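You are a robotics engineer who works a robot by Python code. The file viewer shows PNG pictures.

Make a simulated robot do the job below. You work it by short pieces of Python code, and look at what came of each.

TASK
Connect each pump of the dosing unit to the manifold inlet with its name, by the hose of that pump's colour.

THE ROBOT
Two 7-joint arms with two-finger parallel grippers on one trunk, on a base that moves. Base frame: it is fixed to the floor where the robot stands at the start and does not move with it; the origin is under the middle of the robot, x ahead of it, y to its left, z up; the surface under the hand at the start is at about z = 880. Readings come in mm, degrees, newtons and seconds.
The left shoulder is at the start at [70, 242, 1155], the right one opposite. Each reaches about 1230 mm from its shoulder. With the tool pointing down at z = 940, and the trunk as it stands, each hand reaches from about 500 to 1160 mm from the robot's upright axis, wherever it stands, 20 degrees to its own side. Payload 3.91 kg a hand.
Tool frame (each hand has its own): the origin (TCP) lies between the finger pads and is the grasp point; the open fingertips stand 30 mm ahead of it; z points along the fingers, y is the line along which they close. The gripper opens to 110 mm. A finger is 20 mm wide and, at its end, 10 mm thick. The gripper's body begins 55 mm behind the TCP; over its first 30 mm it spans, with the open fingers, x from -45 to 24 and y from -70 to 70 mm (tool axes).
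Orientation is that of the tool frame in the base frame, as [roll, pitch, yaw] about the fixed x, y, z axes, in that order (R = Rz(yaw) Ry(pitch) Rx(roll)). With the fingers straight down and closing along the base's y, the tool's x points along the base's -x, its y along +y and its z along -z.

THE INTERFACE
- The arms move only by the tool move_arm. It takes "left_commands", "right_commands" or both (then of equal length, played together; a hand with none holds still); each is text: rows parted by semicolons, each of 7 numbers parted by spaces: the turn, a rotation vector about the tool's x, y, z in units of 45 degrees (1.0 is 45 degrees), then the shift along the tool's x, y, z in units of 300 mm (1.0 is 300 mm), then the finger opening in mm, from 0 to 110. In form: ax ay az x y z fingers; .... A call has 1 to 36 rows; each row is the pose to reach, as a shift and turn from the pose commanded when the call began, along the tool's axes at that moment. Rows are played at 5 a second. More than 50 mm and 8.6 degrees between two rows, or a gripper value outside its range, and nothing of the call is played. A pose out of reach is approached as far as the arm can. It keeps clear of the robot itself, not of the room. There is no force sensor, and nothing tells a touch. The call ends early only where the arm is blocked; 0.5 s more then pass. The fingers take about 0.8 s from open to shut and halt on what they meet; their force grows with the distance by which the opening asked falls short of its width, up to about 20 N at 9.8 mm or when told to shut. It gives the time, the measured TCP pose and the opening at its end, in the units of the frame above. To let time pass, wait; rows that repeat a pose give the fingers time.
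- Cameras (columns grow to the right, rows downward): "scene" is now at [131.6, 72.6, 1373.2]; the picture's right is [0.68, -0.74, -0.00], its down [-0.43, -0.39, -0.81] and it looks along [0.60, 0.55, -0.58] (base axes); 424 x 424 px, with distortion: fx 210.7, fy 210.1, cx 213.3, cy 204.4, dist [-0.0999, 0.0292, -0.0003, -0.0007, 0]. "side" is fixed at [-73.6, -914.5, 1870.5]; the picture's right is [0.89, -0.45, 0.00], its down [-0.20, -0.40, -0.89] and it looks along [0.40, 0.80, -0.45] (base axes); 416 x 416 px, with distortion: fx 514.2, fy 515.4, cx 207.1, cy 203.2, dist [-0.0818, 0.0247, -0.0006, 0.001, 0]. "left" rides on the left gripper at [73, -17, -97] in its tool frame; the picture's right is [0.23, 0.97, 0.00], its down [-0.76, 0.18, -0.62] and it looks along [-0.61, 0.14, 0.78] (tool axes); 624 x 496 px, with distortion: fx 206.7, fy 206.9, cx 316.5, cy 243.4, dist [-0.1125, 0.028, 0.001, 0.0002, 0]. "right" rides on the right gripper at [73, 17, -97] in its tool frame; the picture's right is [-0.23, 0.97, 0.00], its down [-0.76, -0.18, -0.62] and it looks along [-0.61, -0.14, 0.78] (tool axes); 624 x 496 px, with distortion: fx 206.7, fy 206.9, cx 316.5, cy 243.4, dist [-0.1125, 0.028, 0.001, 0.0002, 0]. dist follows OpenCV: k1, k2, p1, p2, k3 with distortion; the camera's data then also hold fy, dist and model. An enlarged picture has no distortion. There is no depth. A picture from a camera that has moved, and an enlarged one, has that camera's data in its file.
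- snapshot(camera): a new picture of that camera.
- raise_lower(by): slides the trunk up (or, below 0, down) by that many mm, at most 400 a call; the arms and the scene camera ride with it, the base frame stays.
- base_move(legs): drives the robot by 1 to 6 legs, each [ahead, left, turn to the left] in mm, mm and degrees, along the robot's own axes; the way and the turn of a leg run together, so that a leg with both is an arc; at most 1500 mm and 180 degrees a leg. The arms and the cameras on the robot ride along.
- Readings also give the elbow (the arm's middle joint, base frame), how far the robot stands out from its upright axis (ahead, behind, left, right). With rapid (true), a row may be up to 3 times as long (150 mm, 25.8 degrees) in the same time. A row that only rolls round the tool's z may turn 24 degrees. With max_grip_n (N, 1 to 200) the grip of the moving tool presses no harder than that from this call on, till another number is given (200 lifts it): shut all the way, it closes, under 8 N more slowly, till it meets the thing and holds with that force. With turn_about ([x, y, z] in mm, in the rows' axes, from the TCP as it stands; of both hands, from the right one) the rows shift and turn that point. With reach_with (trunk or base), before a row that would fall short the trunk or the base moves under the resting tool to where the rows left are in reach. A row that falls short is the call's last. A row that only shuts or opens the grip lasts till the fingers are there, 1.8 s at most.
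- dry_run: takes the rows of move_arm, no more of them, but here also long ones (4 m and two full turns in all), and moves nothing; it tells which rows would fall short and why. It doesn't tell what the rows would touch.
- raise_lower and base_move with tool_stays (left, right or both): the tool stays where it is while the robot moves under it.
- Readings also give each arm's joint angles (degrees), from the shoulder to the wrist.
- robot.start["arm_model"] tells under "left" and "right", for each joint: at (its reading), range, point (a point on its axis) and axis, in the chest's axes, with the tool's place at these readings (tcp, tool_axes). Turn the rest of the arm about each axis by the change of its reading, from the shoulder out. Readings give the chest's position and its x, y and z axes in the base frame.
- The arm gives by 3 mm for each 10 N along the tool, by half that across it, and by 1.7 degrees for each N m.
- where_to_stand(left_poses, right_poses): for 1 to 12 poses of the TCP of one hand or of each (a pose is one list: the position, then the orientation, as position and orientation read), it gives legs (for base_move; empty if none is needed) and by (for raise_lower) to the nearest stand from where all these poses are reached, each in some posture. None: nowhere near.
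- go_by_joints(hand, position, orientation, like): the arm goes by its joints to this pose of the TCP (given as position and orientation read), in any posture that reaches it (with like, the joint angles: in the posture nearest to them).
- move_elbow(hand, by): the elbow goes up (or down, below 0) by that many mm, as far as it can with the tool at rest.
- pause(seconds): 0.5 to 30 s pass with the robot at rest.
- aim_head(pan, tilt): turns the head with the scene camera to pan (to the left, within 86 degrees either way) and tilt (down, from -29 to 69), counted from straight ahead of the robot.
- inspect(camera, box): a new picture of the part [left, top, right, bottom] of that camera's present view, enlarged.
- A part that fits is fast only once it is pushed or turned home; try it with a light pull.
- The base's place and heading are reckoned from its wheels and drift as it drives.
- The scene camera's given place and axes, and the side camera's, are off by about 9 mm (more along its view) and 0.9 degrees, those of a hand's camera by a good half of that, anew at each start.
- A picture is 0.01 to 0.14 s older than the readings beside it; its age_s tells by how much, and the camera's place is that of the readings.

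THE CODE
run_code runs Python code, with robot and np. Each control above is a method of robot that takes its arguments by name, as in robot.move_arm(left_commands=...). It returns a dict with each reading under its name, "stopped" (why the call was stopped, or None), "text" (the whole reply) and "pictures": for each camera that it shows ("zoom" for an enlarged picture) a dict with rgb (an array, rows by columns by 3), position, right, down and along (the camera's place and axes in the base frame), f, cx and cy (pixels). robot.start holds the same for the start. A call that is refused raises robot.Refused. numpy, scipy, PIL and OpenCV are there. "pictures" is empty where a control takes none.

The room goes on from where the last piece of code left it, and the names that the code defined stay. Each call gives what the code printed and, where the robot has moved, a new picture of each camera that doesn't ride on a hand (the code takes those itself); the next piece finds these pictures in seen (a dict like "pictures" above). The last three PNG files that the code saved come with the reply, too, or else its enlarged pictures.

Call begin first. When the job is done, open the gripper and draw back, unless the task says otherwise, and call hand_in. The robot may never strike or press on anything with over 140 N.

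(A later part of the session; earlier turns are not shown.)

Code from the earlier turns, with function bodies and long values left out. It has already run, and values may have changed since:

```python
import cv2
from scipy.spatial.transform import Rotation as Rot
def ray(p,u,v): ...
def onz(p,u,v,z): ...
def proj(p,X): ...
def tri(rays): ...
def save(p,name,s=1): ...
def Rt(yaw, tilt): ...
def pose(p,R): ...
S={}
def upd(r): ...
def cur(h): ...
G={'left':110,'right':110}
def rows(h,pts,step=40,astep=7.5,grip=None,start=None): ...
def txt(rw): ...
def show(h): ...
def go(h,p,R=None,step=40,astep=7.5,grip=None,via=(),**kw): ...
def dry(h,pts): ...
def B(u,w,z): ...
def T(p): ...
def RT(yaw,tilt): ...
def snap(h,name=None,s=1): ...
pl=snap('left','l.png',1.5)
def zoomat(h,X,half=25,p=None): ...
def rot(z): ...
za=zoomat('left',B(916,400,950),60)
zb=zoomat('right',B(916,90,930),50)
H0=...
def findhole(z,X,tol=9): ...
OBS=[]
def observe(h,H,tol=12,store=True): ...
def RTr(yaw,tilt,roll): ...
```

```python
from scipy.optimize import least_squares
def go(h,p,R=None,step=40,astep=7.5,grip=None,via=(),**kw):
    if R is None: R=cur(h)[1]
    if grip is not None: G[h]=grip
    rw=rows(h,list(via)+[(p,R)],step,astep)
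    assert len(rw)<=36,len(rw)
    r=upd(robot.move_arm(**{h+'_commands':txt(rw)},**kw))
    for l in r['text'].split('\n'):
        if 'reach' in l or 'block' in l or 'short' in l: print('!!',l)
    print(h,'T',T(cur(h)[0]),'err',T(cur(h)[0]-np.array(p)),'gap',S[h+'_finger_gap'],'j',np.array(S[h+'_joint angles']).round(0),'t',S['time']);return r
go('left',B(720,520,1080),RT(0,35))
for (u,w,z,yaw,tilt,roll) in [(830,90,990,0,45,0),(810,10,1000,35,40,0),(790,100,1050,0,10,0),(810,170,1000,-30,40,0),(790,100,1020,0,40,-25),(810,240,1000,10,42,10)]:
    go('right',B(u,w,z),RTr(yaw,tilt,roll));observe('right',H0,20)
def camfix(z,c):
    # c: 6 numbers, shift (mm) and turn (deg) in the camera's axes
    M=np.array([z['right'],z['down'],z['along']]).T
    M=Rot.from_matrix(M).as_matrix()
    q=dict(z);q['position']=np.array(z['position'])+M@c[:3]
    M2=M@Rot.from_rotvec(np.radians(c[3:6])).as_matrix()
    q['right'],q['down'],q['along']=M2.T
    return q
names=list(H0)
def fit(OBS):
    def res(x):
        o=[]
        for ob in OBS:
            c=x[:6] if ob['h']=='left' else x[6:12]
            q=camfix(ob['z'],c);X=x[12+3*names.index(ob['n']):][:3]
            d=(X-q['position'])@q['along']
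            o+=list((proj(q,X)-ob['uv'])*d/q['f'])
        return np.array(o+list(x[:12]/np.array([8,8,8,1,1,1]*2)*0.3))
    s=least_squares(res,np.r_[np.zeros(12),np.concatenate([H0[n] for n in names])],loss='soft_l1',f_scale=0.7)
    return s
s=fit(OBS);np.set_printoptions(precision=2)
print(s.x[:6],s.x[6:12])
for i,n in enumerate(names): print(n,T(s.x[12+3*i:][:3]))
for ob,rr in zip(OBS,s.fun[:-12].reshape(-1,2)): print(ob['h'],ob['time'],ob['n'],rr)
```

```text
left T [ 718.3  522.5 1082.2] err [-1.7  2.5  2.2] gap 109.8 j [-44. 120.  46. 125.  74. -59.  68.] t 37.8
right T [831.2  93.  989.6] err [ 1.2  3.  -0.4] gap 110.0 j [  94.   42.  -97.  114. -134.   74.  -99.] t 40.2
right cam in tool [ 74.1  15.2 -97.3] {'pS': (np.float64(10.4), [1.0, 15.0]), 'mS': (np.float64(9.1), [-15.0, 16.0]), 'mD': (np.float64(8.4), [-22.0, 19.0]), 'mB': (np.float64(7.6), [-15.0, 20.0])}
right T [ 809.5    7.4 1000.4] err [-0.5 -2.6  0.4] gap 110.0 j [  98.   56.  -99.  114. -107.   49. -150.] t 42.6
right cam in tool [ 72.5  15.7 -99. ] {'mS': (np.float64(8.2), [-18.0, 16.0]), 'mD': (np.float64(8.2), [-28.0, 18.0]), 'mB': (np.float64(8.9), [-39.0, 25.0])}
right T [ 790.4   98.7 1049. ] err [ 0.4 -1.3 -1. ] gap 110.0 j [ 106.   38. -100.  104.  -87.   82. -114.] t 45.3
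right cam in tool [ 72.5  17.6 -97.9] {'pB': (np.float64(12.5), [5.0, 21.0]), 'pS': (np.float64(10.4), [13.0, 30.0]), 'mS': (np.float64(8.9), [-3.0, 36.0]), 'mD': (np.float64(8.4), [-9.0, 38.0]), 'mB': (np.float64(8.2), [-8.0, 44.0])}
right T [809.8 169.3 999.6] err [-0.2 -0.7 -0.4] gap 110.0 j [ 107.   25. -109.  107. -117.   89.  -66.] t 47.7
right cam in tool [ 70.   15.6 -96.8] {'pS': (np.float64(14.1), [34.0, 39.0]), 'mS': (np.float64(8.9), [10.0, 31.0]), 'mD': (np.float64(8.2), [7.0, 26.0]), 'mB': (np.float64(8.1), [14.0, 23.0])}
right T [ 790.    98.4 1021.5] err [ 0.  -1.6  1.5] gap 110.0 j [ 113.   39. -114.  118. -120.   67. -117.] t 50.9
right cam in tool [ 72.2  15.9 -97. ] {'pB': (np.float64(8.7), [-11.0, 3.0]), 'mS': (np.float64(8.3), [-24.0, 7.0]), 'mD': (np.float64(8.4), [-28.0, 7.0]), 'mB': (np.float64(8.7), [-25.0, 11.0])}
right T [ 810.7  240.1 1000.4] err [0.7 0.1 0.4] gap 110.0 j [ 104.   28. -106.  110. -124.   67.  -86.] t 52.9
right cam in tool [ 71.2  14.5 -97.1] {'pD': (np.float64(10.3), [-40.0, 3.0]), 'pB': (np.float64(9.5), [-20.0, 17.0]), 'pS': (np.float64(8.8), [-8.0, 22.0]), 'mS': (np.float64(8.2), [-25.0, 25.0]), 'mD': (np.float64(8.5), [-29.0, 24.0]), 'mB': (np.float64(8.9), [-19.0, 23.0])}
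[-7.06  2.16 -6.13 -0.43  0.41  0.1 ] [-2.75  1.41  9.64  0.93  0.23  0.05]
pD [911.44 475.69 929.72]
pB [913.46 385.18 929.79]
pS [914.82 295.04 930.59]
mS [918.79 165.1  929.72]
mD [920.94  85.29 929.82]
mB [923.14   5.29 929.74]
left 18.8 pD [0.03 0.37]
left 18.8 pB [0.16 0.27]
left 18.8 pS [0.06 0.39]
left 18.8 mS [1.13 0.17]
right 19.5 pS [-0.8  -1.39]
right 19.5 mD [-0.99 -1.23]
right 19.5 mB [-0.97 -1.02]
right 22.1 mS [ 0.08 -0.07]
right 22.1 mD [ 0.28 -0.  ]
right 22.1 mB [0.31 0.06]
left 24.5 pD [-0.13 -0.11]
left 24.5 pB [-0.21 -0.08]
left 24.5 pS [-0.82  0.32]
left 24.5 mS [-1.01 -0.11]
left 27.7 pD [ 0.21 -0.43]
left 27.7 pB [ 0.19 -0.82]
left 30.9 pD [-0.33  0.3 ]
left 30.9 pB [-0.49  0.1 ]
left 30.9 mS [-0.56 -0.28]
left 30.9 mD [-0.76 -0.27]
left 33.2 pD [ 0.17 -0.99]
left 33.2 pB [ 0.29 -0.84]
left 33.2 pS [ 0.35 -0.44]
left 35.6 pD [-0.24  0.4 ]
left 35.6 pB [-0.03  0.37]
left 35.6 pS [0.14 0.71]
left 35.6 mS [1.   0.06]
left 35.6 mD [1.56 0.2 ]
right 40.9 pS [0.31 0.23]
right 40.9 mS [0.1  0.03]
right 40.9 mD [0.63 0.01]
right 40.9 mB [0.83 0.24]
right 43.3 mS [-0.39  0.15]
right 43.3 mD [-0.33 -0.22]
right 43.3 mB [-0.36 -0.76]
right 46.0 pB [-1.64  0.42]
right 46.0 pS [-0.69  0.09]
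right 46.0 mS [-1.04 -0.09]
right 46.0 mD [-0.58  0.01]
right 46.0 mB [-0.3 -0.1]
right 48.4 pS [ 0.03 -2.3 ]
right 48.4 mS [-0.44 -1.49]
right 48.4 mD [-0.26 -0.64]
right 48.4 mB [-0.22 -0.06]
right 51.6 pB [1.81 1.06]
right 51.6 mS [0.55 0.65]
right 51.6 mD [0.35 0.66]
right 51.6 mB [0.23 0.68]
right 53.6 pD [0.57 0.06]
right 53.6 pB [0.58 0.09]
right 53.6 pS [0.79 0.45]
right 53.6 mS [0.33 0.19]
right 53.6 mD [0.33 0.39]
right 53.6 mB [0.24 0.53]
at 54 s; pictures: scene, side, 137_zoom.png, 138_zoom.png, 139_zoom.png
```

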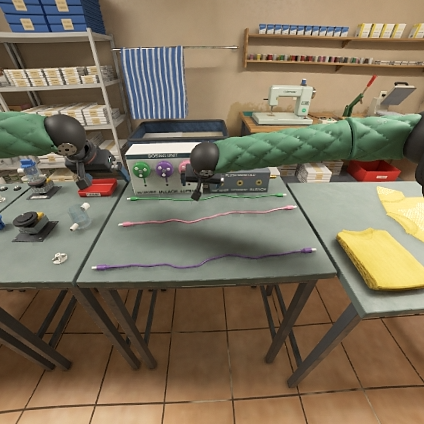

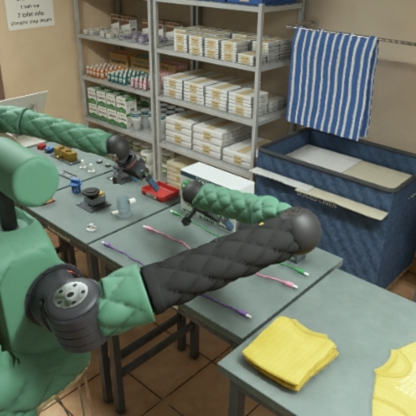

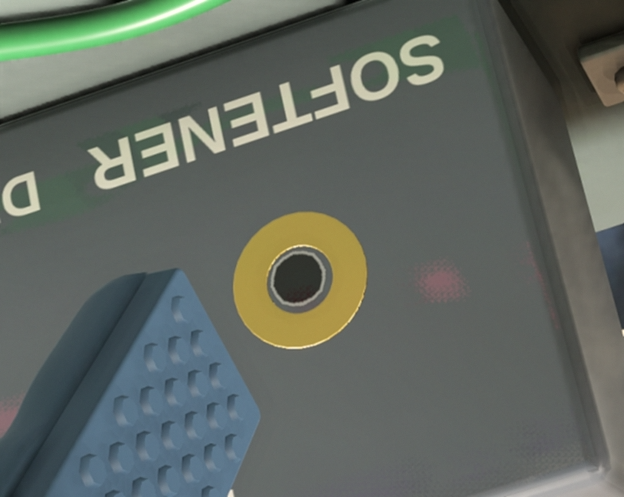

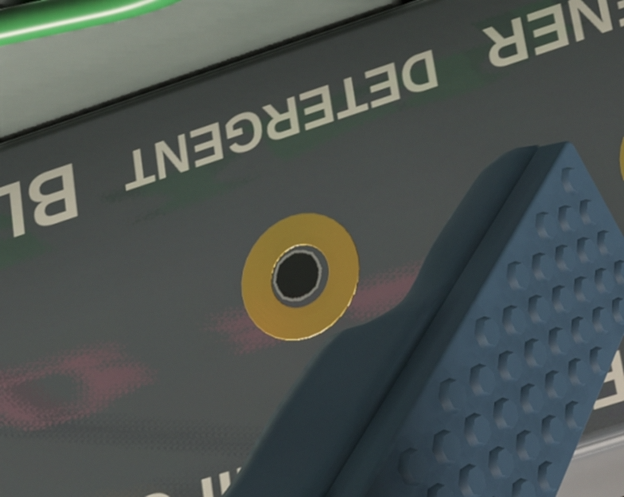

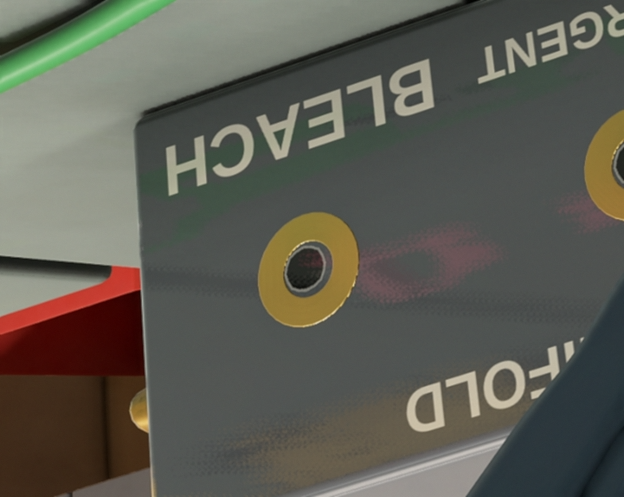

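```python
TH=20.8
RZ=Rot.from_euler('z',TH,degrees=True)
views=sorted(set(o['time'] for o in OBS))
def fit2(OBS,x0):
    def unpack(x):
        th,u1,u2,zz,w1,w2,s1,s2=x[12:20]
        Rz=Rot.from_euler('z',th,degrees=True)
        return {n:Rz.apply(v) for n,v in dict(pD=[u1,w1+s1,zz],pB=[u1,w1,zz],pS=[u1,w1-s1,zz],mS=[u2,w2+s2,zz],mD=[u2,w2,zz],mB=[u2,w2-s2,zz]).items()}
    def res(x):
        Hh=unpack(x);o=[];V=x[20:].reshape(-1,6)
        for ob in OBS:
            c=(x[:6] if ob['h']=='left' else x[6:12])+V[views.index(ob['time'])]
            q=camfix(ob['z'],c);X=Hh[ob['n']]
            o+=list((proj(q,X)-ob['uv'])/1.0)
        return np.r_[o,x[:12]/np.array([6,6,8,.7,.7,.7]*2),(V/np.array([.7,.7,.7,.1,.1,.1])).ravel()]
    s=least_squares(res,x0,loss='soft_l1');return s,unpack(s.x)
s2,H=fit2(OBS,np.r_[s.x[:12],20.8,923,923,930,363,63,90,80,np.zeros(6*len(views))])
print(s2.x[:20]);print(np.sqrt(np.diag(np.linalg.inv(s2.jac.T@s2.jac)))[:20]);print(s2.x[20:].reshape(-1,6));print(np.std(s2.fun[:2*len(OBS)]))
CF={'left':s2.x[:6],'right':s2.x[6:12]}
NOM={'left':(np.array([73,-17,-97.]),np.array([[0.2265,0.974,0.0015],[-0.7617,0.1781,-0.6229],[-0.607,0.1399,0.7823]])),
     'right':(np.array([73,17,-97.]),np.array([[-0.2277,0.9738,0.0011],[-0.7599,-0.1771,-0.6254],[-0.6088,-0.1432,0.7802]]))}
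for h in NOM:
    oo=[o for o in OBS if o['h']==h];vv={o['time']:o for o in oo}.values()
    pos=np.array([o['R'].inv().apply(o['z']['position']-o['t']) for o in vv])
    Rm=Rot.concatenate([o['R'].inv()*Rot.from_matrix(np.array([o['z']['right'],o['z']['down'],o['z']['along']]).T) for o in vv])
    print(h,pos.mean(0),pos.std(0),np.degrees((Rm.mean().inv()*Rm).as_rotvec()).std(0))
    NOM[h]=(pos.mean(0),Rm.mean().as_matrix().T)
def toolcam(h,z):
    q=dict(z);q['position']=NOM[h][0];q['right'],q['down'],q['along']=NOM[h][1]
    return camfix(q,CF[h])
def mark(img,uv,col=(255,0,0),r=3):
    cv2.circle(img,(int(round(uv[0]*16)),int(round(uv[1]*16))),r*16,col,1,cv2.LINE_AA,4)
for h in('left','right'):
    p=snap(h);q=toolcam(h,p);print(h,q['position'])
    ims=[]
    for sy in(1,-1):
        u,v=proj(q,[0,sy*55,20])
        z=robot.inspect(camera=h,box=[int(u-40),int(v-32),int(u+40),int(v+32)])['pictures']['zoom'];qz=toolcam(h,z);im=z['rgb'].copy()
        for X in [(10,55,30),(-10,55,30),(10,65,30),(10,55,0),(-10,55,0)]:
            mark(im,proj(qz,np.array(X)*[1,sy,1]))
        ims.append(im[:490,:620][::-1,::-1])
    save(np.hstack(ims),h+'.png')
```

```text
[ -5.97   3.08  -5.38  -0.22   0.39   0.03  -3.2   -1.48   8.61   0.22
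   0.4    0.02  21.02 923.71 923.6  930.08 360.3   59.59  90.14  80.24]
[1.2  1.57 1.31 0.19 0.15 0.08 1.22 1.46 1.15 0.15 0.13 0.07 0.14 0.92
 0.88 1.38 2.4  2.3  0.39 0.26]
[[-0.08  0.16  0.61 -0.04  0.03  0.03]
 [-0.61 -0.85  0.09  0.05 -0.07 -0.05]
 [-0.14 -0.2  -0.18  0.04 -0.    0.01]
 [ 0.03  0.19 -0.54  0.01 -0.03 -0.05]
 [-0.17 -0.4   0.18  0.04 -0.01  0.02]
 [-0.08  0.28 -0.63 -0.02 -0.06  0.02]
 [ 0.2  -0.26 -0.21  0.02  0.02  0.02]
 [ 0.05  0.03  0.54 -0.01  0.05 -0.04]
 [ 0.82  0.48  0.91 -0.05  0.01  0.02]
 [-0.38 -0.06  0.22 -0.01 -0.05  0.02]
 [-0.45 -0.08  1.03  0.02 -0.02  0.06]
 [-0.03 -0.56 -0.64  0.02  0.04 -0.06]
 [ 0.22  0.94 -0.61 -0.04  0.02 -0.01]
 [ 0.93  0.37 -0.31 -0.02  0.07 -0.  ]]
0.2031880784612449
left [ 72.77 -15.95 -97.69] [1.07 0.52 0.71] [0.08 0.07 0.06]
right [ 72.09  15.87 -97.69] [1.27 1.05 0.72] [0.11 0.11 0.08]
left [  72.33  -21.98 -103.82]
right [ 68.72  11.79 -90.04]
at 54 s; pictures: left.png, right.png
```

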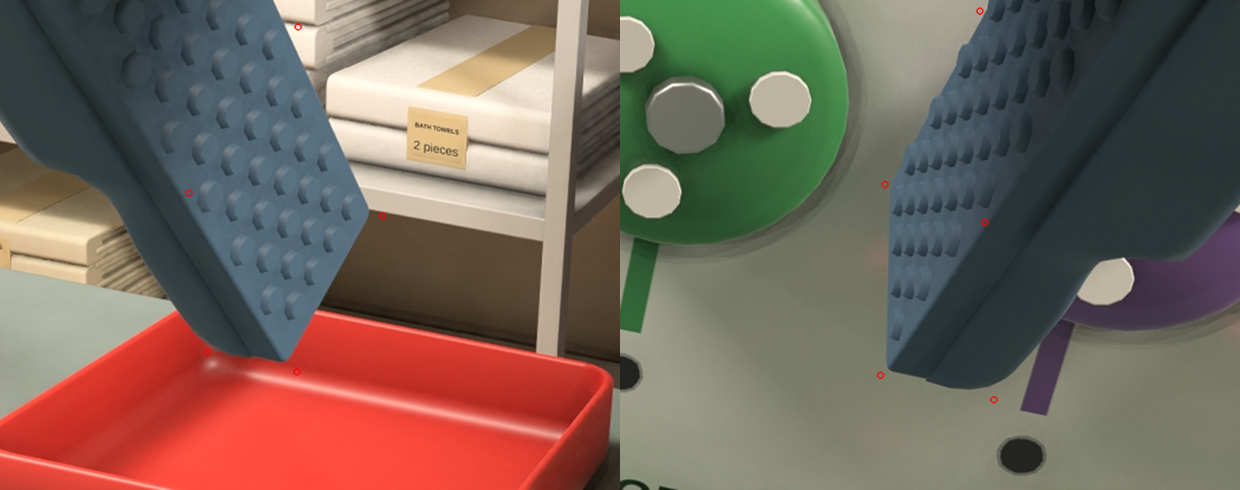

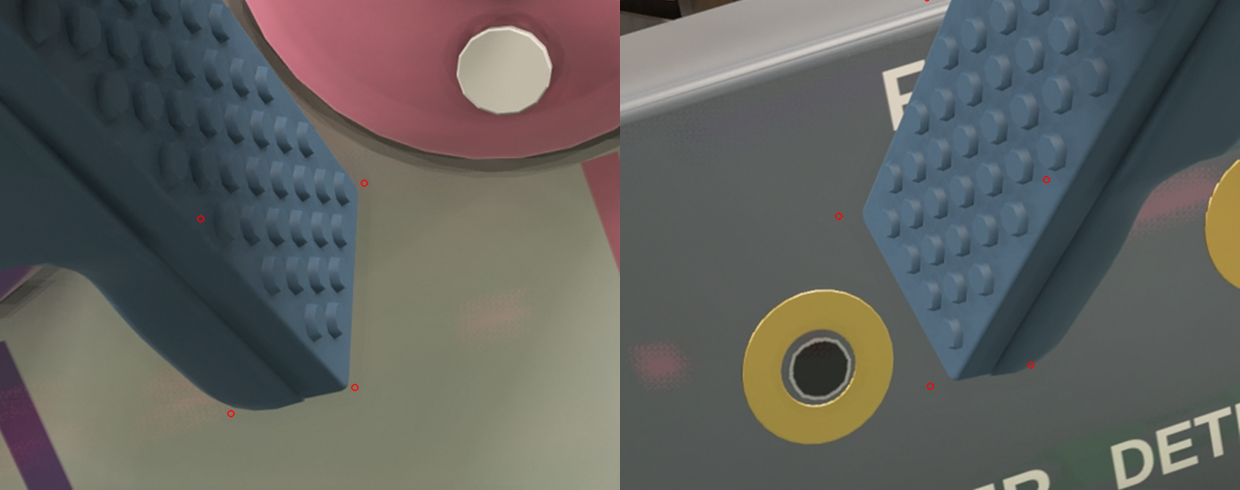

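```python
FO=[]
px={('left',1):[(288,360),(369,207)],('left',-1):[(268,369),(271,177)],('right',1):[(347,387),(358,187)],('right',-1):[(335,379),(244,213)]}
for h in('left','right'):
    p=snap(h);q=toolcam(h,p)
    for sy in(1,-1):
        u,v=proj(q,[0,sy*55,20])
        z=robot.inspect(camera=h,box=[int(u-40),int(v-32),int(u+40),int(v+32)])['pictures']['zoom']
        hh,ww=z['rgb'][:490,:620].shape[:2]
        for sx,(a,b) in zip((1,-1),px[h,sy]): FO.append((h,sx,sy,np.array([ww-1-a,hh-1-b]),{k:v for k,v in z.items() if k!='rgb'}))
def fit3(OBS,x0):
    def unpack(x):
        th,u1,u2,zz,w1,w2,s1,s2=x[12:20]
        Rz=Rot.from_euler('z',th,degrees=True)
        return {n:Rz.apply(v) for n,v in dict(pD=[u1,w1+90,zz],pB=[u1,w1,zz],pS=[u1,w1-90,zz],mS=[u2,w2+80,zz],mD=[u2,w2,zz],mB=[u2,w2-80,zz]).items()}
    def res(x):
        Hh=unpack(x);o=[];V=x[20:].reshape(-1,6)
        for ob in OBS:
            c=(x[:6] if ob['h']=='left' else x[6:12])+V[views.index(ob['time'])]
            q=camfix(ob['z'],c);X=Hh[ob['n']]
            o+=list((proj(q,X)-ob['uv'])/0.6)
        for h,sx,sy,uv,z in FO:
            q=dict(z);q['position']=NOM[h][0];q['right'],q['down'],q['along']=NOM[h][1]
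            q=camfix(q,x[:6] if h=='left' else x[6:12])
            o+=list((proj(q,[10*sx,sy*(55+x[18]),30+x[19]])-uv)/3)
        return np.r_[o,x[18]-.7,x[19]*2,x[:12]/np.array([6,6,8,.7,.7,.7]*2),(V/np.array([.7,.7,.7,.1,.1,.1])).ravel()]
    s=least_squares(res,x0,loss='soft_l1');return s,unpack(s.x)
x0=s2.x.copy();x0[18:20]=0
s3,H=fit3(OBS,x0);print(s3.x[:20]);print(s3.fun[2*len(OBS):][:16]*3)
CF={'left':s3.x[:6],'right':s3.x[6:12]}
TH=float(s3.x[12]);RZ=Rot.from_euler('z',TH,degrees=True)
for n in H: print(n,T(H[n]))
def cal(h,z): 
    q=camfix(z,CF[h]);return q
go('right',B(800,-110,1010),RT(0,20),via=[(B(760,100,1030),RT(0,35))])
go('left',B(800,540,1010),RT(-10,20))
upd(robot.pause(seconds=0.7))
pl=snap('left');pr=snap('right')
zl=zoomat('left',B(890,500,900),55,pl);zr=zoomat('right',B(890,-100,900),55,pr)
save(rot(zl),'a.png',1.5);save(rot(zr),'b.png',1.5)
```

```text
[ -6.54   2.17  -5.35  -0.26   0.49   0.02  -2.51  -1.7    9.65   0.28
   0.49   0.01  21.09 923.89 923.76 929.72 359.15  59.17   1.01  -0.01]
[ 3.33 -1.3  -2.56  0.58 -0.39  0.25 -1.39 -1.34 -0.32 -1.81  0.27  4.44
  0.11 -2.53  3.03  2.51]
pD [923.89 449.15 929.72]
pB [923.89 359.15 929.72]
pS [923.89 269.15 929.72]
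mS [923.76 139.17 929.72]
mD [923.76  59.17 929.72]
mB [923.76 -20.83 929.72]
right T [ 800.02 -108.06 1005.8 ] err [ 0.02  1.94 -4.2 ] gap 110.0 j [ 110.   54. -111.  109.  -97.   70. -125.] t 56.6
left T [ 802.91  541.31 1005.6 ] err [ 2.91  1.31 -4.4 ] gap 109.8 j [-51. 124.  45. 110.  92. -57.  41.] t 58.4
at 59 s; pictures: scene, side, a.png, b.png
```

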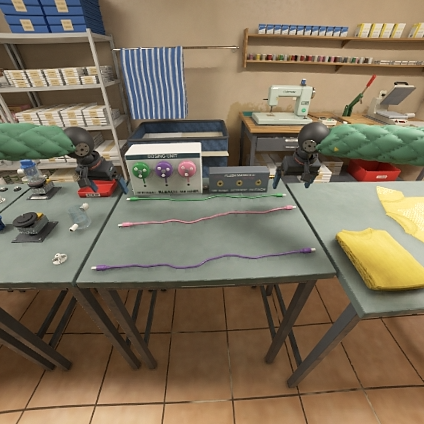

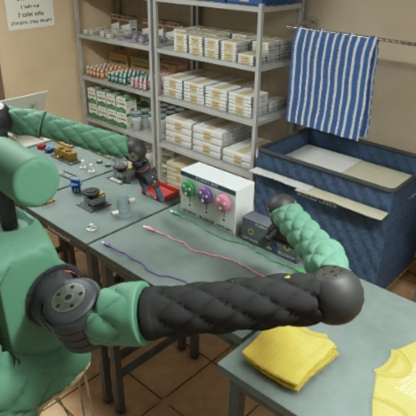

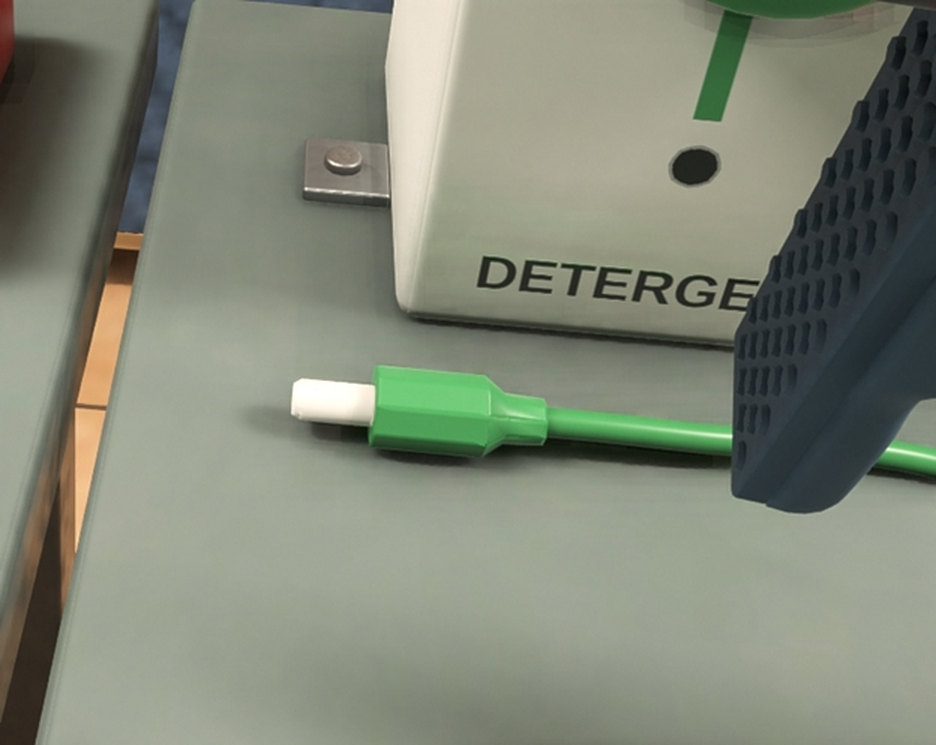

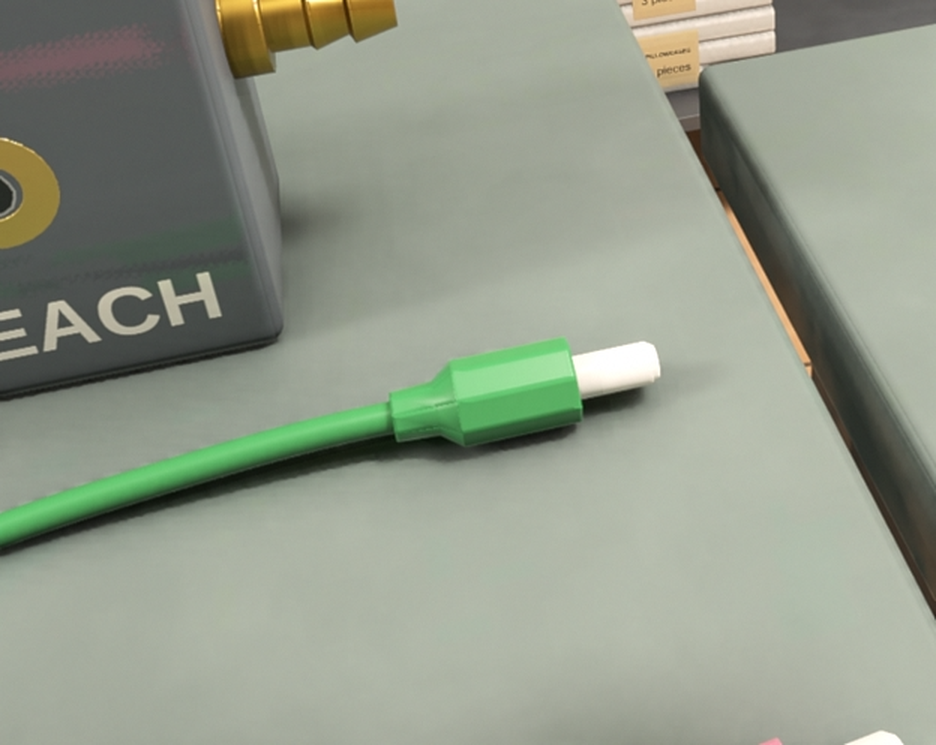

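```python
def un(z,x,y,s=1.5):
    Hh,W=z['rgb'].shape[:2];return W-1-((x+.5)/s-.5),Hh-1-((y+.5)/s-.5)
def P(h,z,x,y,zz,s=1.5): return T(onz(cal(h,z),*un(z,x,y,s),zz))
for n,xy in dict(tip=(292,398),sh=(373,407),back=(488,415),sl=(546,421),e1=(430,369),e2=(430,453),s1=(335,381),s2=(335,422)).items(): print('L',n,P('left',zl,*xy,888))
print('corner',P('left',zl,402,316,880),P('left',zl,730,347,880))
for n,xy in dict(tip=(659,360),sh=(575,378),back=(456,403),sl=(392,417)).items(): print('R',n,P('right',zr,*xy,888))
print('corner',P('right',zr,279,340,880),P('right',zr,5,398,880),'brass',P('right',zr,395,5,930))
go('left',B(790,520,1030),RT(-25,45))
upd(robot.pause(seconds=0.7))
za2=zoomat('left',B(900,440,1000),70);save(rot(za2),'a.png',1.5)
save(rot(za),'b.png',1.5)
```

```text
L tip [891.25 525.93 888.  ]
L sh [890.79 509.77 888.  ]
L back [891.44 486.79 888.  ]
L sl [891.24 475.23 888.  ]
L e1 [903.08 497.73 888.  ]
L e2 [879.98 499.   888.  ]
L s1 [897.1  517.38 888.  ]
L s2 [885.81 517.31 888.  ]
corner [928.03 501.59 880.  ] [927.54 427.5  880.  ]
R tip [ 890.81 -135.85  888.  ]
R sh [ 890.79 -119.52  888.  ]
R back [890.9  -96.86 888.  ]
R sl [890.81 -84.87 888.  ]
corner [928.12 -63.19 880.  ] [927.46  -7.68 880.  ] brass [972.11 -99.62 930.  ]
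left T [ 790.09  518.07 1032.  ] err [ 0.09 -1.93  2.  ] gap 109.8 j [-48. 116.  43. 119.  71. -36.  42.] t 61.0
at 62 s; pictures: scene, side, a.png, b.png
```

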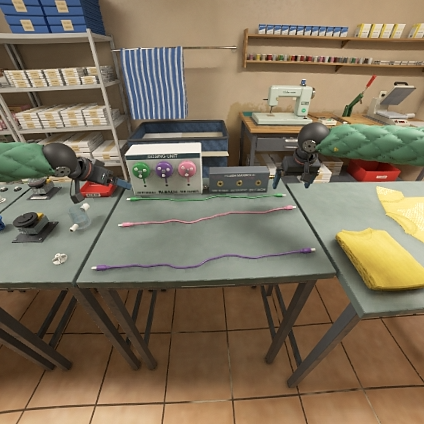

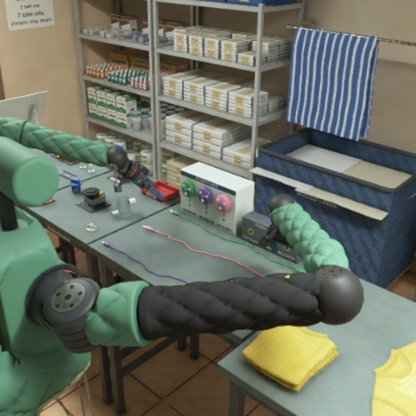

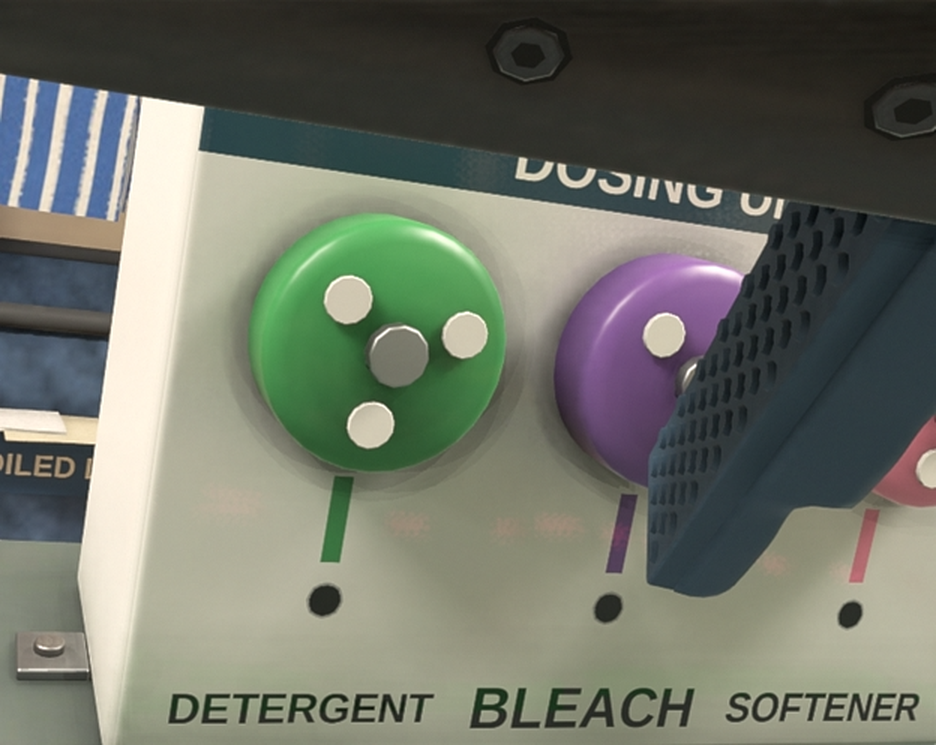

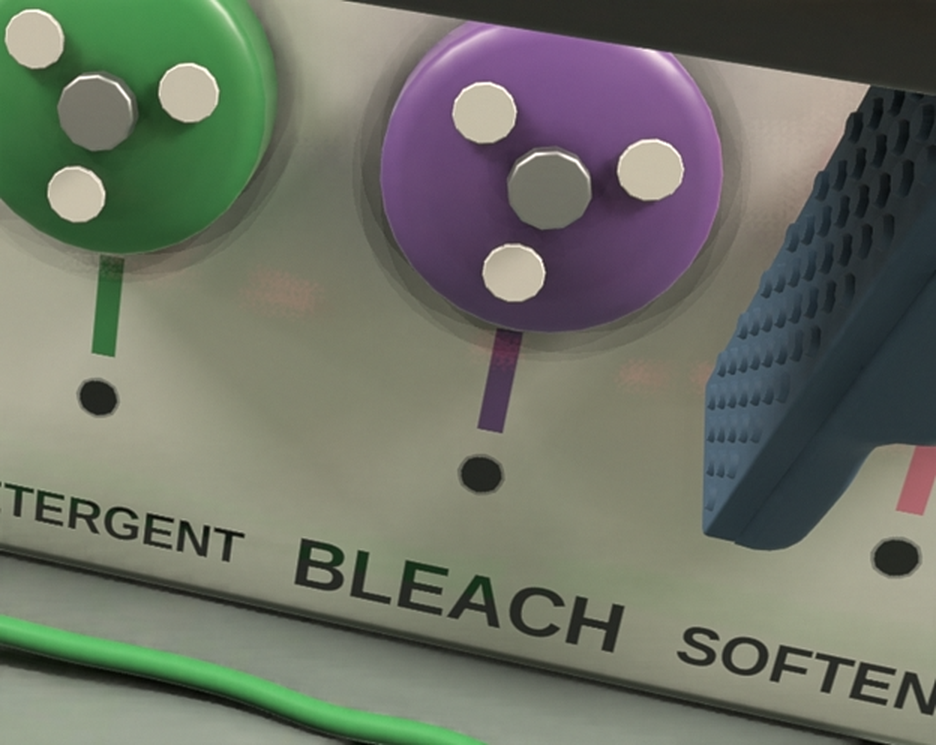

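```python
for n,a,b in [('hub',(398,356),(97,112)),('rolB',(370,425),(76,194)),('rolR',(464,335),(188,93)),('rolL',(348,300),(35,39))]:
    X,e=tri([ray(cal('left',za2),*un(za2,*a)),ray(cal('left',za),*un(za,*b))]);print(n,T(X),e)
def onu(h,z,x,y,uu,s=1.5):
    o,d=ray(cal(h,z),*un(z,x,y,s));o=T(o);d=T(d);return o+d*(uu-o[0])/d[0]
print(onu('left',za2,345,477,924),onu('left',za2,368,213,924),onu('left',za2,200,150,924))
AM=robot.start['arm_model']
def fk(h,q):
    m=AM[h];Rm=np.eye(3);t=np.zeros(3);pts=[]
    for i in range(7):
        a=np.array(m['axis'][i]);a=a/np.linalg.norm(a);p=np.array(m['point'][i])
        pts.append(Rm@p+t)
        Ri=Rot.from_rotvec(a*np.radians(q[i]-m['at'][i])).as_matrix()
        t=t+Rm@(p-Ri@p);Rm=Rm@Ri
    C=np.array(S['chest axes']).T;c=np.array(S['chest position'])
    return c+C@(Rm@np.array(m['tcp'])+t),Rot.from_matrix(C@Rm@np.array(m['tool_axes']).T),[c+C@p for p in pts]
for h in('left','right'):
    p,R,pts=fk(h,S[h+'_joint angles']);print(h,p-cur(h)[0],np.degrees((R.inv()*cur(h)[1]).as_rotvec()),pts[3]-S[h+'_elbow'])
def ik(h,p,R,q0,wq=0.02):
    lo,hi=np.array(AM[h]['range']).T;q0=np.array(q0,float)
    def f(q):
        pp,RR,_=fk(h,q);return np.r_[pp-p,np.degrees((R.inv()*RR).as_rotvec())*3,wq*(q-q0)]
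    s=least_squares(f,np.clip(q0,lo+3.1,hi-3.1),bounds=(lo+3,hi-3));return s.x,np.linalg.norm(s.fun[:6])
for h,sg in(('left',1),('right',-1)):
  for like in ([100,50,-100,115,-120,70,-100],[100,50,-100,115,60,-70,80],[-50,120,45,115,70,-50,70],[-50,120,45,115,-110,50,-110],[40,80,-30,110,100,-70,40],[40,80,-30,110,-80,70,-140]):
    print(h,like)
    for n,p,R in [('ins',B(895,220+sg*140,950),RT(0,45)),('pickP',B(760,200+sg*280,910),RT(90*sg,45)),('pickV',B(560,200+sg*280,910),RT(90*sg,45))]:
        q,e=ik(h,p,R,like);print('  ',n,q.round(0),round(e,1),T(fk(h,q)[2][3]).round(0))
```

```text
hub [ 902.93  449.   1003.6 ] [0.37581250177348585, 0.37581250177364134]
rolB [904.91 452.51 984.82] [0.3539403661868964, 0.35394036618688385]
rolR [ 904.74  431.27 1010.24] [0.2899477410567723, 0.28994774105650867]
rolL [ 904.94  463.72 1015.91] [0.37197348523144635, 0.37197348523208895]
[924.   449.27 963.9 ] [ 924.    455.14 1036.2 ] [ 924.    501.87 1046.06]
left [-4.46 -6.33  6.39] [ 0.33  0.17 -0.22] [ 4.62 -3.2   3.63]
right [-4.6  -6.52  5.43] [ 0.19  0.38 -0.12] [ 6.92 -5.8  -4.53]
left [100, 50, -100, 115, -120, 70, -100]
   ins [  95.   45. -104.  107. -134.   64. -102.] 0.0 [ 505.  780. 1176.]
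   pickP [ 100.   41. -114.  106. -107.  112.  -26.] 0.0 [ 521.  756. 1204.]
   pickV [ 107.   47. -123.  132.  -99.  112.   -5.] 0.0 [ 479.  799. 1241.]
left [100, 50, -100, 115, 60, -70, 80]
   ins [  95.   45. -104.  107.   46.  -64.   78.] 0.0 [ 505.  780. 1176.]
   pickP [ 100.   41. -114.  106.   73. -112.  154.] 0.0 [ 521.  756. 1204.]
   pickV [ 106.   48. -120.  132.   80. -112.  169.] 13.9 [ 470.  811. 1230.]
left [-50, 120, 45, 115, 70, -50, 70]
   ins [-63. 144.  47. 107.  51. -48.  94.] 2.3 [ 510.  721. 1329.]
   pickP [-63. 144.  45. 109.  84. -92. 156.] 22.3 [ 510.  722. 1328.]
   pickV [ -63.  138.   46.  131.   85. -102.  169.] 17.8 [ 479.  772. 1313.]
left [-50, 120, 45, 115, -110, 50, -110]
   ins [ -63.  144.   47.  107. -129.   48.  -86.] 2.3 [ 510.  721. 1329.]
   pickP [-63. 144.  45. 109. -96.  92. -24.] 22.3 [ 510.  722. 1328.]
   pickV [-58. 144.  38. 132. -93.  95.  -4.] 0.0 [ 491.  725. 1363.]
left [40, 80, -30, 110, 100, -70, 40]
   ins [ 59.  39. -55. 107.  33. -83.  54.] 0.0 [479. 747. 938.]
   pickP [ 100.   41. -114.  106.   73. -112.  154.] 0.0 [ 521.  756. 1204.]
   pickV [ 106.   48. -120.  132.   80. -112.  169.] 13.9 [ 470.  811. 1230.]
left [40, 80, -30, 110, -80, 70, -140]
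   ins [  59.   39.  -55.  107. -147.   83. -126.] 0.0 [480. 747. 938.]
   pickP [ 100.   41. -114.  106. -107.  112.  -26.] 0.0 [ 521.  756. 1204.]
   pickV [ 107.   47. -123.  132.  -99.  112.   -5.] 0.0 [ 479.  799. 1241.]
right [100, 50, -100, 115, -120, 70, -100]
   ins [  95.   36. -103.  103. -133.   65. -100.] 0.0 [ 520. -349. 1175.]
   pickP [  99.   36. -113.  103. -107.  112.  -27.] 0.0 [ 515. -353. 1201.]
   pickV [ 106.   42. -121.  130.  -99.  112.   -6.] 0.0 [ 473. -398. 1240.]
right [100, 50, -100, 115, 60, -70, 80]
   ins [  95.   36. -103.  103.   47.  -65.   80.] 0.0 [ 520. -349. 1175.]
   pickP [  99.   36. -113.  104.   73. -112.  153.] 0.0 [ 515. -353. 1201.]
   pickV [ 105.   44. -119.  130.   80. -112.  169.] 12.1 [ 466. -408. 1231.]
right [-50, 120, 45, 115, 70, -50, 70]
   ins [-63. 144.  50. 108.  51. -39.  92.] 56.7 [ 479. -354. 1327.]
   pickP [-63. 144.  47. 110.  82. -88. 154.] 47.0 [ 479. -355. 1325.]
   pickV [ -63.  143.   47.  129.   86. -100.  169.] 15.9 [ 474. -362. 1323.]
right [-50, 120, 45, 115, -110, 50, -110]
   ins [ -63.  144.   50.  108. -129.   39.  -88.] 56.7 [ 479. -354. 1327.]
   pickP [-63. 144.  47. 110. -98.  88. -26.] 47.1 [ 479. -355. 1325.]
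   pickV [-63. 144.  46. 130. -94. 100.  -5.] 1.6 [ 479. -355. 1325.]
right [40, 80, -30, 110, 100, -70, 40]
   ins [ 62.  32. -60. 103.  31. -84.  56.] 0.0 [ 493. -316.  936.]
   pickP [  99.   36. -113.  104.   73. -112.  153.] 0.0 [ 515. -353. 1201.]
   pickV [ 105.   44. -119.  130.   80. -112.  169.] 12.1 [ 466. -408. 1231.]
right [40, 80, -30, 110, -80, 70, -140]
   ins [  62.   32.  -60.  103. -149.   84. -124.] 0.0 [ 493. -316.  936.]
   pickP [  99.   36. -113.  103. -107.  112.  -27.] 0.0 [ 515. -353. 1201.]
   pickV [ 106.   42. -121.  130.  -99.  112.   -6.] 0.0 [ 473. -398. 1240.]
at 62 s; pictures: none, as the robot has not moved
```

```python
for like in ([100,50,-100,115,-120,70,-100],[100,50,-100,115,60,-70,80]):
    for n,p,R in [('rev',B(891,515,912),RT(-90,38)),('rev2',B(810,515,912),RT(-90,38)),('obs',B(830,330,980),RT(-60,40)),('home',B(600,520,1250),RT(0,30))]:
        q,e=ik('left',p,R,like);print('  ',n,q.round(0),round(e,1),T(fk('left',q)[2][3]).round(0))
go('left',B(600,560,1280),RT(0,20))
q0=np.array(S['left_joint angles'])
for like in ([100,50,-100,115,-120,70,-100],[100,50,-100,115,60,-70,80]):
    q1,e=ik('left',B(600,560,1280),RT(0,20),like);print(q0,q1)
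    for a in np.linspace(0,1,7):
        p,R,pts=fk('left',q0+(q1-q0)*a);print(T(p).round(0),T(pts[3]).round(0))
```

```text
rev [ 111.   47. -144.   83. -161.  -46. -123.] 86.9 [ 467.  807. 1256.]
   rev2 [ 120.   58. -144.  113. -124.   10. -169.] 114.8 [ 377.  878. 1272.]
   obs [ 115.   46. -126.  110.  -90.   28. -169.] 23.2 [ 463.  797. 1297.]
   home [ 119.   72.  -86.  130.  -88.   93. -120.] 0.0 [ 278.  934. 1249.]
   rev [ 71.  53. -69.  82. 112. -76. -65.] 0.0 [ 436.  839. 1041.]
   rev2 [ 72.  61. -74.  96. 114. -70. -61.] 0.0 [ 379.  887. 1065.]
   obs [ 87.  52. -88. 106.  91. -50.  -5.] 0.0 [ 460.  830. 1127.]
   home [119.  72. -86. 130.  92. -93.  60.] 0.0 [ 278.  934. 1249.]
left T [ 597.86  559.63 1274.8 ] err [-2.14 -0.37 -5.2 ] gap 109.8 j [-18. 113.  48. 124. 108. -86.  51.] t 63.8
[-18.1 113.2  47.7 124.3 108.  -85.6  51.3] [ 119.99   71.63  -84.46  122.7   -79.31  101.15 -126.13]
[ 588.  553. 1282.] [ 193.  919. 1366.]
[ 660.  636. 1381.] [ 115.  950. 1316.]
[ 649.  659. 1474.] [  87.  970. 1244.]
[ 597.  600. 1488.] [ 110.  977. 1182.]
[ 558.  514. 1410.] [ 169.  972. 1156.]
[ 565.  490. 1303.] [ 233.  956. 1181.]
[ 600.  560. 1280.] [ 272.  933. 1253.]
[-18.1 113.2  47.7 124.3 108.  -85.6  51.3] [ 119.99   71.64  -84.46  122.68  100.69 -101.15   53.85]
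[ 588.  553. 1282.] [ 193.  919. 1366.]
[ 558.  648. 1283.] [ 115.  950. 1316.]
[ 541.  698. 1260.] [  87.  970. 1244.]
[ 549.  699. 1235.] [ 110.  977. 1182.]
[ 572.  662. 1228.] [ 168.  972. 1156.]
[ 592.  607. 1245.] [ 233.  956. 1181.]
[ 600.  560. 1280.] [ 272.  933. 1253.]
at 64 s; pictures: scene, side
```

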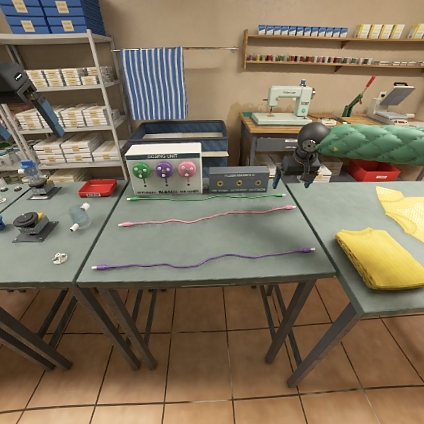

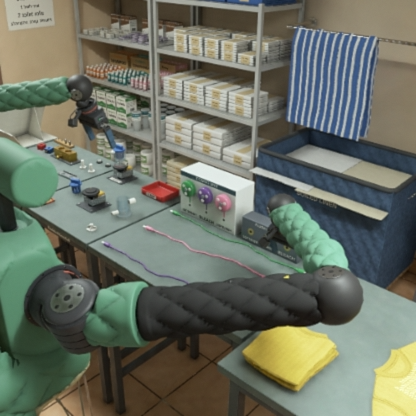

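```python
r=upd(robot.go_by_joints(hand='left',position=list(map(float,B(600,560,1280))),orientation=list(map(float,RT(0,20).as_euler('xyz',degrees=True))),like=[120,71.6,-84.5,122.7,100.7,-101,54]))
show('left')
np.set_printoptions(precision=1)
dry('right',[(B(808,-100,1000),RT(-90,30))])
```

```text
Traceback (most recent call last):
  File "code18", line 2, in <module>
    r=upd(robot.go_by_joints(hand='left',position=list(map(float,B(600,560,1280))),orientation=list(map(float,RT(0,20).as_euler('xyz',degrees=True))),like=[120,71.6,-84.5,122.7,100.7,-101,54]))
          ~~~~~~~~~~~~~~~~~~^^^^^^^^^^^^^^^^^^^^^^^^^^^^^^^^^^^^^^^^^^^^^^^^^^^^^^^^^^^^^^^^^^^^^^^^^^^^^^^^^^^^^^^^^^^^^^^^^^^^^^^^^^^^^^^^^^^^^^^^^^^^^^^^^^^^^^^^^^^^^^^^^^^^^^^^^^^^^^^^^^^^
Refused: it found no way there; nothing moved
at 64 s; pictures: scene, side
```

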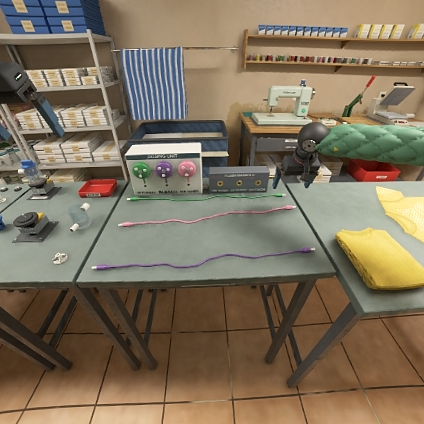

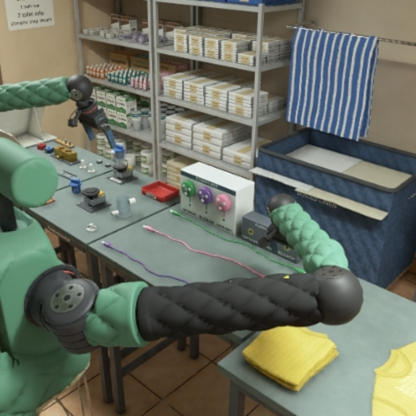

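```python
q0=np.array(S['left_joint angles']);c=[]
for u in(550,620,700):
  for w in(560,660):
    for z in(1150,1220):
      for j1 in (80,110):
        q1,e=ik('left',B(u,w,z),RT(0,20),[j1,65,-75,120,95,-95,55])
        ps=np.array([fk('left',q0+(q1-q0)*a)[0] for a in np.linspace(0,1,11)])
        dev=max(np.linalg.norm(p-(ps[0]+(ps[-1]-ps[0])*a)) for p,a in zip(ps,np.linspace(0,1,11)))
        c.append((dev,min(ps[0,2],ps[-1,2])-ps[:,2].min(),u,w,z,q1,T(fk('left',q1)[2][3])))
c=[x for x in sorted(c,key=lambda x:x[0]) if x[1]<25 and x[6][2]>1100]
for x in c[:5]: print(x)
for x in c[:5]:
    try:
        r=upd(robot.go_by_joints(hand='left',position=list(map(float,B(*x[2:5]))),orientation=list(map(float,RT(0,20).as_euler('xyz',degrees=True))),like=list(map(float,x[5]))));break
    except robot.Refused as e: print(e)
show('left')
np.set_printoptions(precision=1)
dry('right',[(B(808,-100,1000),RT(-90,30))])
```

```text
(np.float64(105.51952512884124), np.float64(0.0), 550, 660, 1150, array([ 89.86,  89.63, -65.09, 131.48,  92.81, -93.9 ,  43.55]), array([ 134.1 ,  976.15, 1162.68]))
(np.float64(112.73218885089125), np.float64(3.5918104131519613), 550, 660, 1220, array([  94.35,   85.88,  -60.83,  127.7 ,   97.24, -101.63,   43.88]), array([ 166.44,  971.68, 1170.56]))
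(np.float64(116.81604219660788), np.float64(0.0), 550, 660, 1150, array([104.83,  89.66, -80.11, 131.48,  92.85, -93.8 ,  43.55]), array([ 133.74,  976.16, 1163.47]))
(np.float64(121.59346042887661), np.float64(6.24735072529802), 550, 660, 1220, array([ 108.88,   86.28,  -75.94,  127.7 ,   97.67, -100.49,   43.73]), array([ 161.16,  972.05, 1178.65]))
(np.float64(125.89702852918172), np.float64(0.0), 550, 560, 1150, array([ 90.88,  79.33, -64.51, 135.97,  92.19, -97.44,  57.63]), array([ 229.21,  958.04, 1165.08]))
left [ 276.1  813.  1150.2] [-179.9   19.8 -158.8] gap 109.8 j [ 63.8  89.7 -38.3 132.9  93.  -94.4  44.8] elb [-228.2  963.4 1162.4] t 72.1
every row is in reach
at 72 s; pictures: scene, side
```

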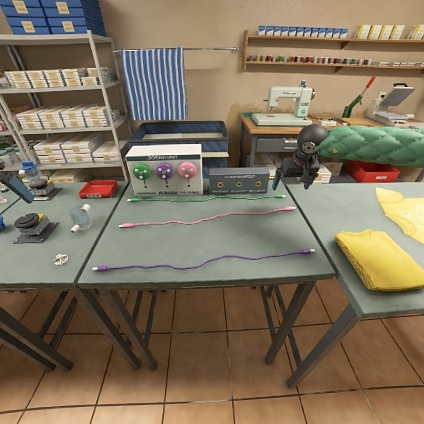

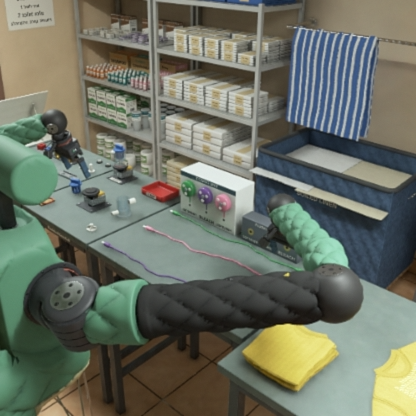

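```python
go('left',B(740,480,1120),RT(0,30))
go('right',B(808,-110,985),RT(-90,25))
upd(robot.pause(seconds=0.7))
z=zoomat('right',B(812,-125,888),36);save(rot(z),'a.png',1.5);snap('right','b.png')
```

```text
left T [ 742.5  479.4 1121.1] err [ 2.5 -0.6  1.1] gap 109.8 j [  70.   55.  -48.  122.   65. -102.   55.] t 74.7
right T [ 807.9 -110.1  988.3] err [-0.1 -0.1  3.3] gap 110.0 j [ 108.   42. -114.  100.  -94.   97.  -37.] t 78.2
at 79 s; pictures: scene, side, a.png, b.png
```

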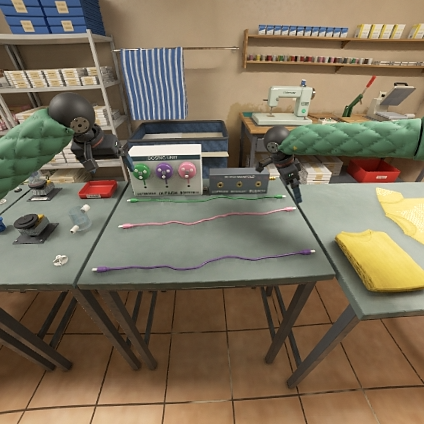

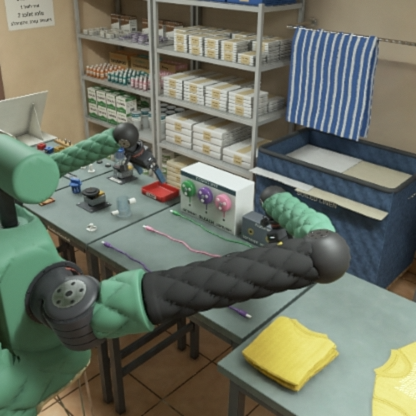

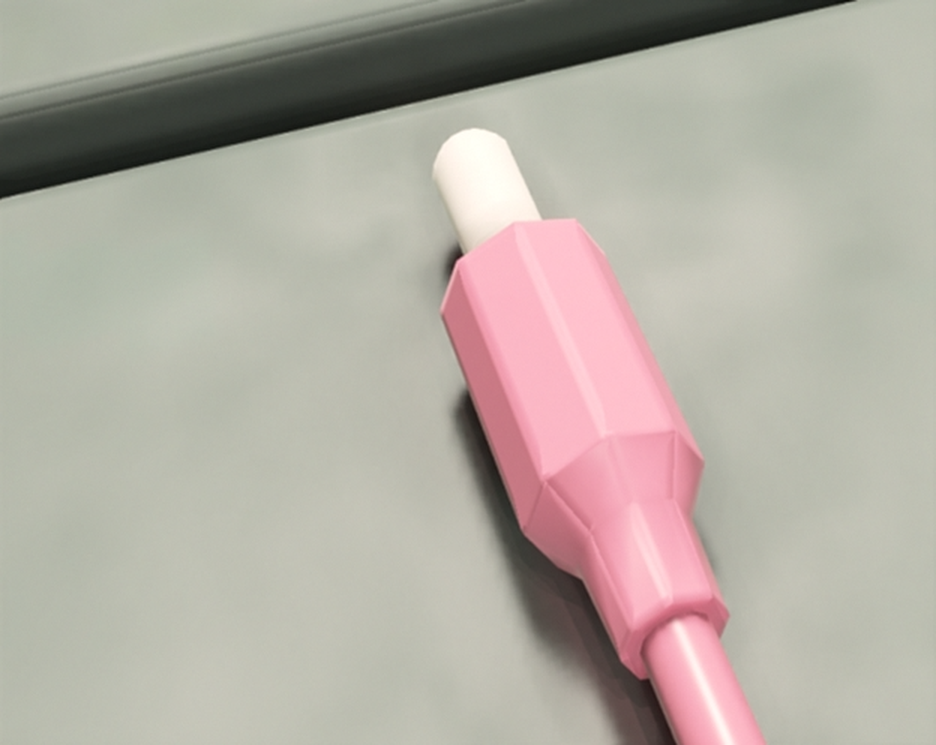

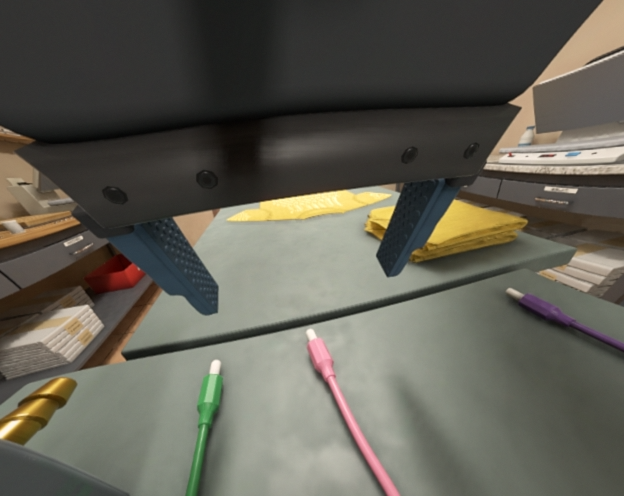

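```python
print(T(S['left_elbow']),T(S['right_elbow']))
def Tcam(q):
    q=dict(q)
    for k in('position','right','down','along'): q[k]=T(q[k])
    return q
def plugR(yaw,pitch,roll): return Rot.from_euler('ZYX',[yaw,-pitch,roll],degrees=True)
q=Tcam(cal('right',z))
fr=[(441,313),(460,261),(514,223),(575,219),(606,255)];bk=[(523,529),(545,479),(607,435),(675,433),(704,464)]
def f(x):
    R=plugR(x[2],x[3],x[4]);o=[]
    for ring,xx in((fr,0),(bk,-x[6])):
        for i,uv in enumerate(ring):
            a=np.radians(45*i);X=np.array([x[0],x[1],888])+R.apply([xx,x[5]*np.cos(a),x[5]*np.sin(a)])
            o+=list(proj(q,X)-un(z,*uv))
    return o
s=least_squares(f,[812,-120,-85,0,0,8.6,22]);np.set_printoptions(precision=2);print(s.x,np.std(s.fun))
```

```text
[ 414.2  863.5 1060.2] [ 467.  -391.3 1272.2]
[ 804.26 -132.68  -83.76    0.12   -0.09    7.9    21.92] 0.9425762897338026
at 79 s; pictures: none, as the robot has not moved
```

```python
upd(robot.move_elbow(hand='left',by=150));show('left')
def hv(yaw): return np.array([np.cos(np.radians(yaw)),np.sin(np.radians(yaw)),0])
def grasp_tcp(sh,yaw,tilt,clear=1.2,back=2.0):
    t=np.radians(tilt);p=np.array([sh[0],sh[1],0])-hv(yaw)*(30*np.sin(t)+10*np.cos(t)+back)
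    p[2]=880+clear+30*np.cos(t)+10*abs(np.sin(t));return p
def rel(h,d=(0,0,0),rv=(0,0,0),grip=None,step=10,hold=0,about=None,quiet=False,**kw):
    # shift d and turn rv (deg), both in table axes, relative to the commanded pose
    p0,R0=cur(h)
    if grip is not None: G[h]=grip
    dl=R0.inv().apply(RZ.apply(d));rl=R0.inv().apply(RZ.apply(rv))
    n=int(max(1,np.ceil(np.linalg.norm(d)/step),np.ceil(np.linalg.norm(rv)/5)))
    rw=[list(rl*i/n/45)+list(dl*i/n/300)+[G[h]] for i in range(1,n+1)];rw+=[rw[-1]]*hold
    if about is not None: kw['turn_about']=list(map(float,about))
    r=upd(robot.move_arm(**{h+'_commands':txt(rw)},**kw))
    for l in r['text'].split('\n'):
        if 'reach' in l or 'block' in l or 'short' in l: print('!!',l)
    if not quiet: print(h,'T',T(cur(h)[0]),'moved',T(cur(h)[0]-p0),'gap',S[h+'_finger_gap'],'t',S['time'])
    return r
def wire(im,q,sh,R,col=(0,0,255),roll=0):
    def ring(x,r,n): return [sh+R.apply([x,r*np.cos(a),r*np.sin(a)]) for a in np.radians(roll)+np.arange(n+1)*2*np.pi/n]
    for x,r,n in((0,8,8),(-22,8,8),(16,3.3,12),(15,4,12)):
        pts=np.array([proj(q,X) for X in ring(x,r,n)]);cv2.polylines(im,[(pts*16).astype(np.int32)],False,col,1,cv2.LINE_AA,4)
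g=grasp_tcp([804.3,-132.7],-83.8,25);print(g)
go('right',B(*(g+[0,0,28])),RT(-83.8,25),grip=36,step=20)
upd(robot.pause(seconds=0.7));print(T(cur('right')[0]))
z=zoomat('right',B(804,-130,895),42);im=z['rgb'].copy();wire(im,Tcam(cal('right',z)),np.array([804.3,-132.7,888]),plugR(-83.8,0,0));save(im[::-1,::-1].copy(),'a.png',1.5)
```

```text
left [ 519.8  716.9 1120.1] [ 179.7   30.1 -158.9] gap 109.8 j [102.1  62.5 -87.1 121.7  75.  -83.9  61.4] elb [  23.2  970.6 1207.7] t 81.2
[ 801.74 -109.1   912.62]
right T [ 800.87 -109.46  940.4 ] err [-0.87 -0.36 -0.22] gap 35.9 j [ 106.   43. -115.  102.  -98.   93.  -40.] t 82.2
[ 801.11 -109.66  940.4 ]
at 83 s; pictures: scene, side, a.png
```

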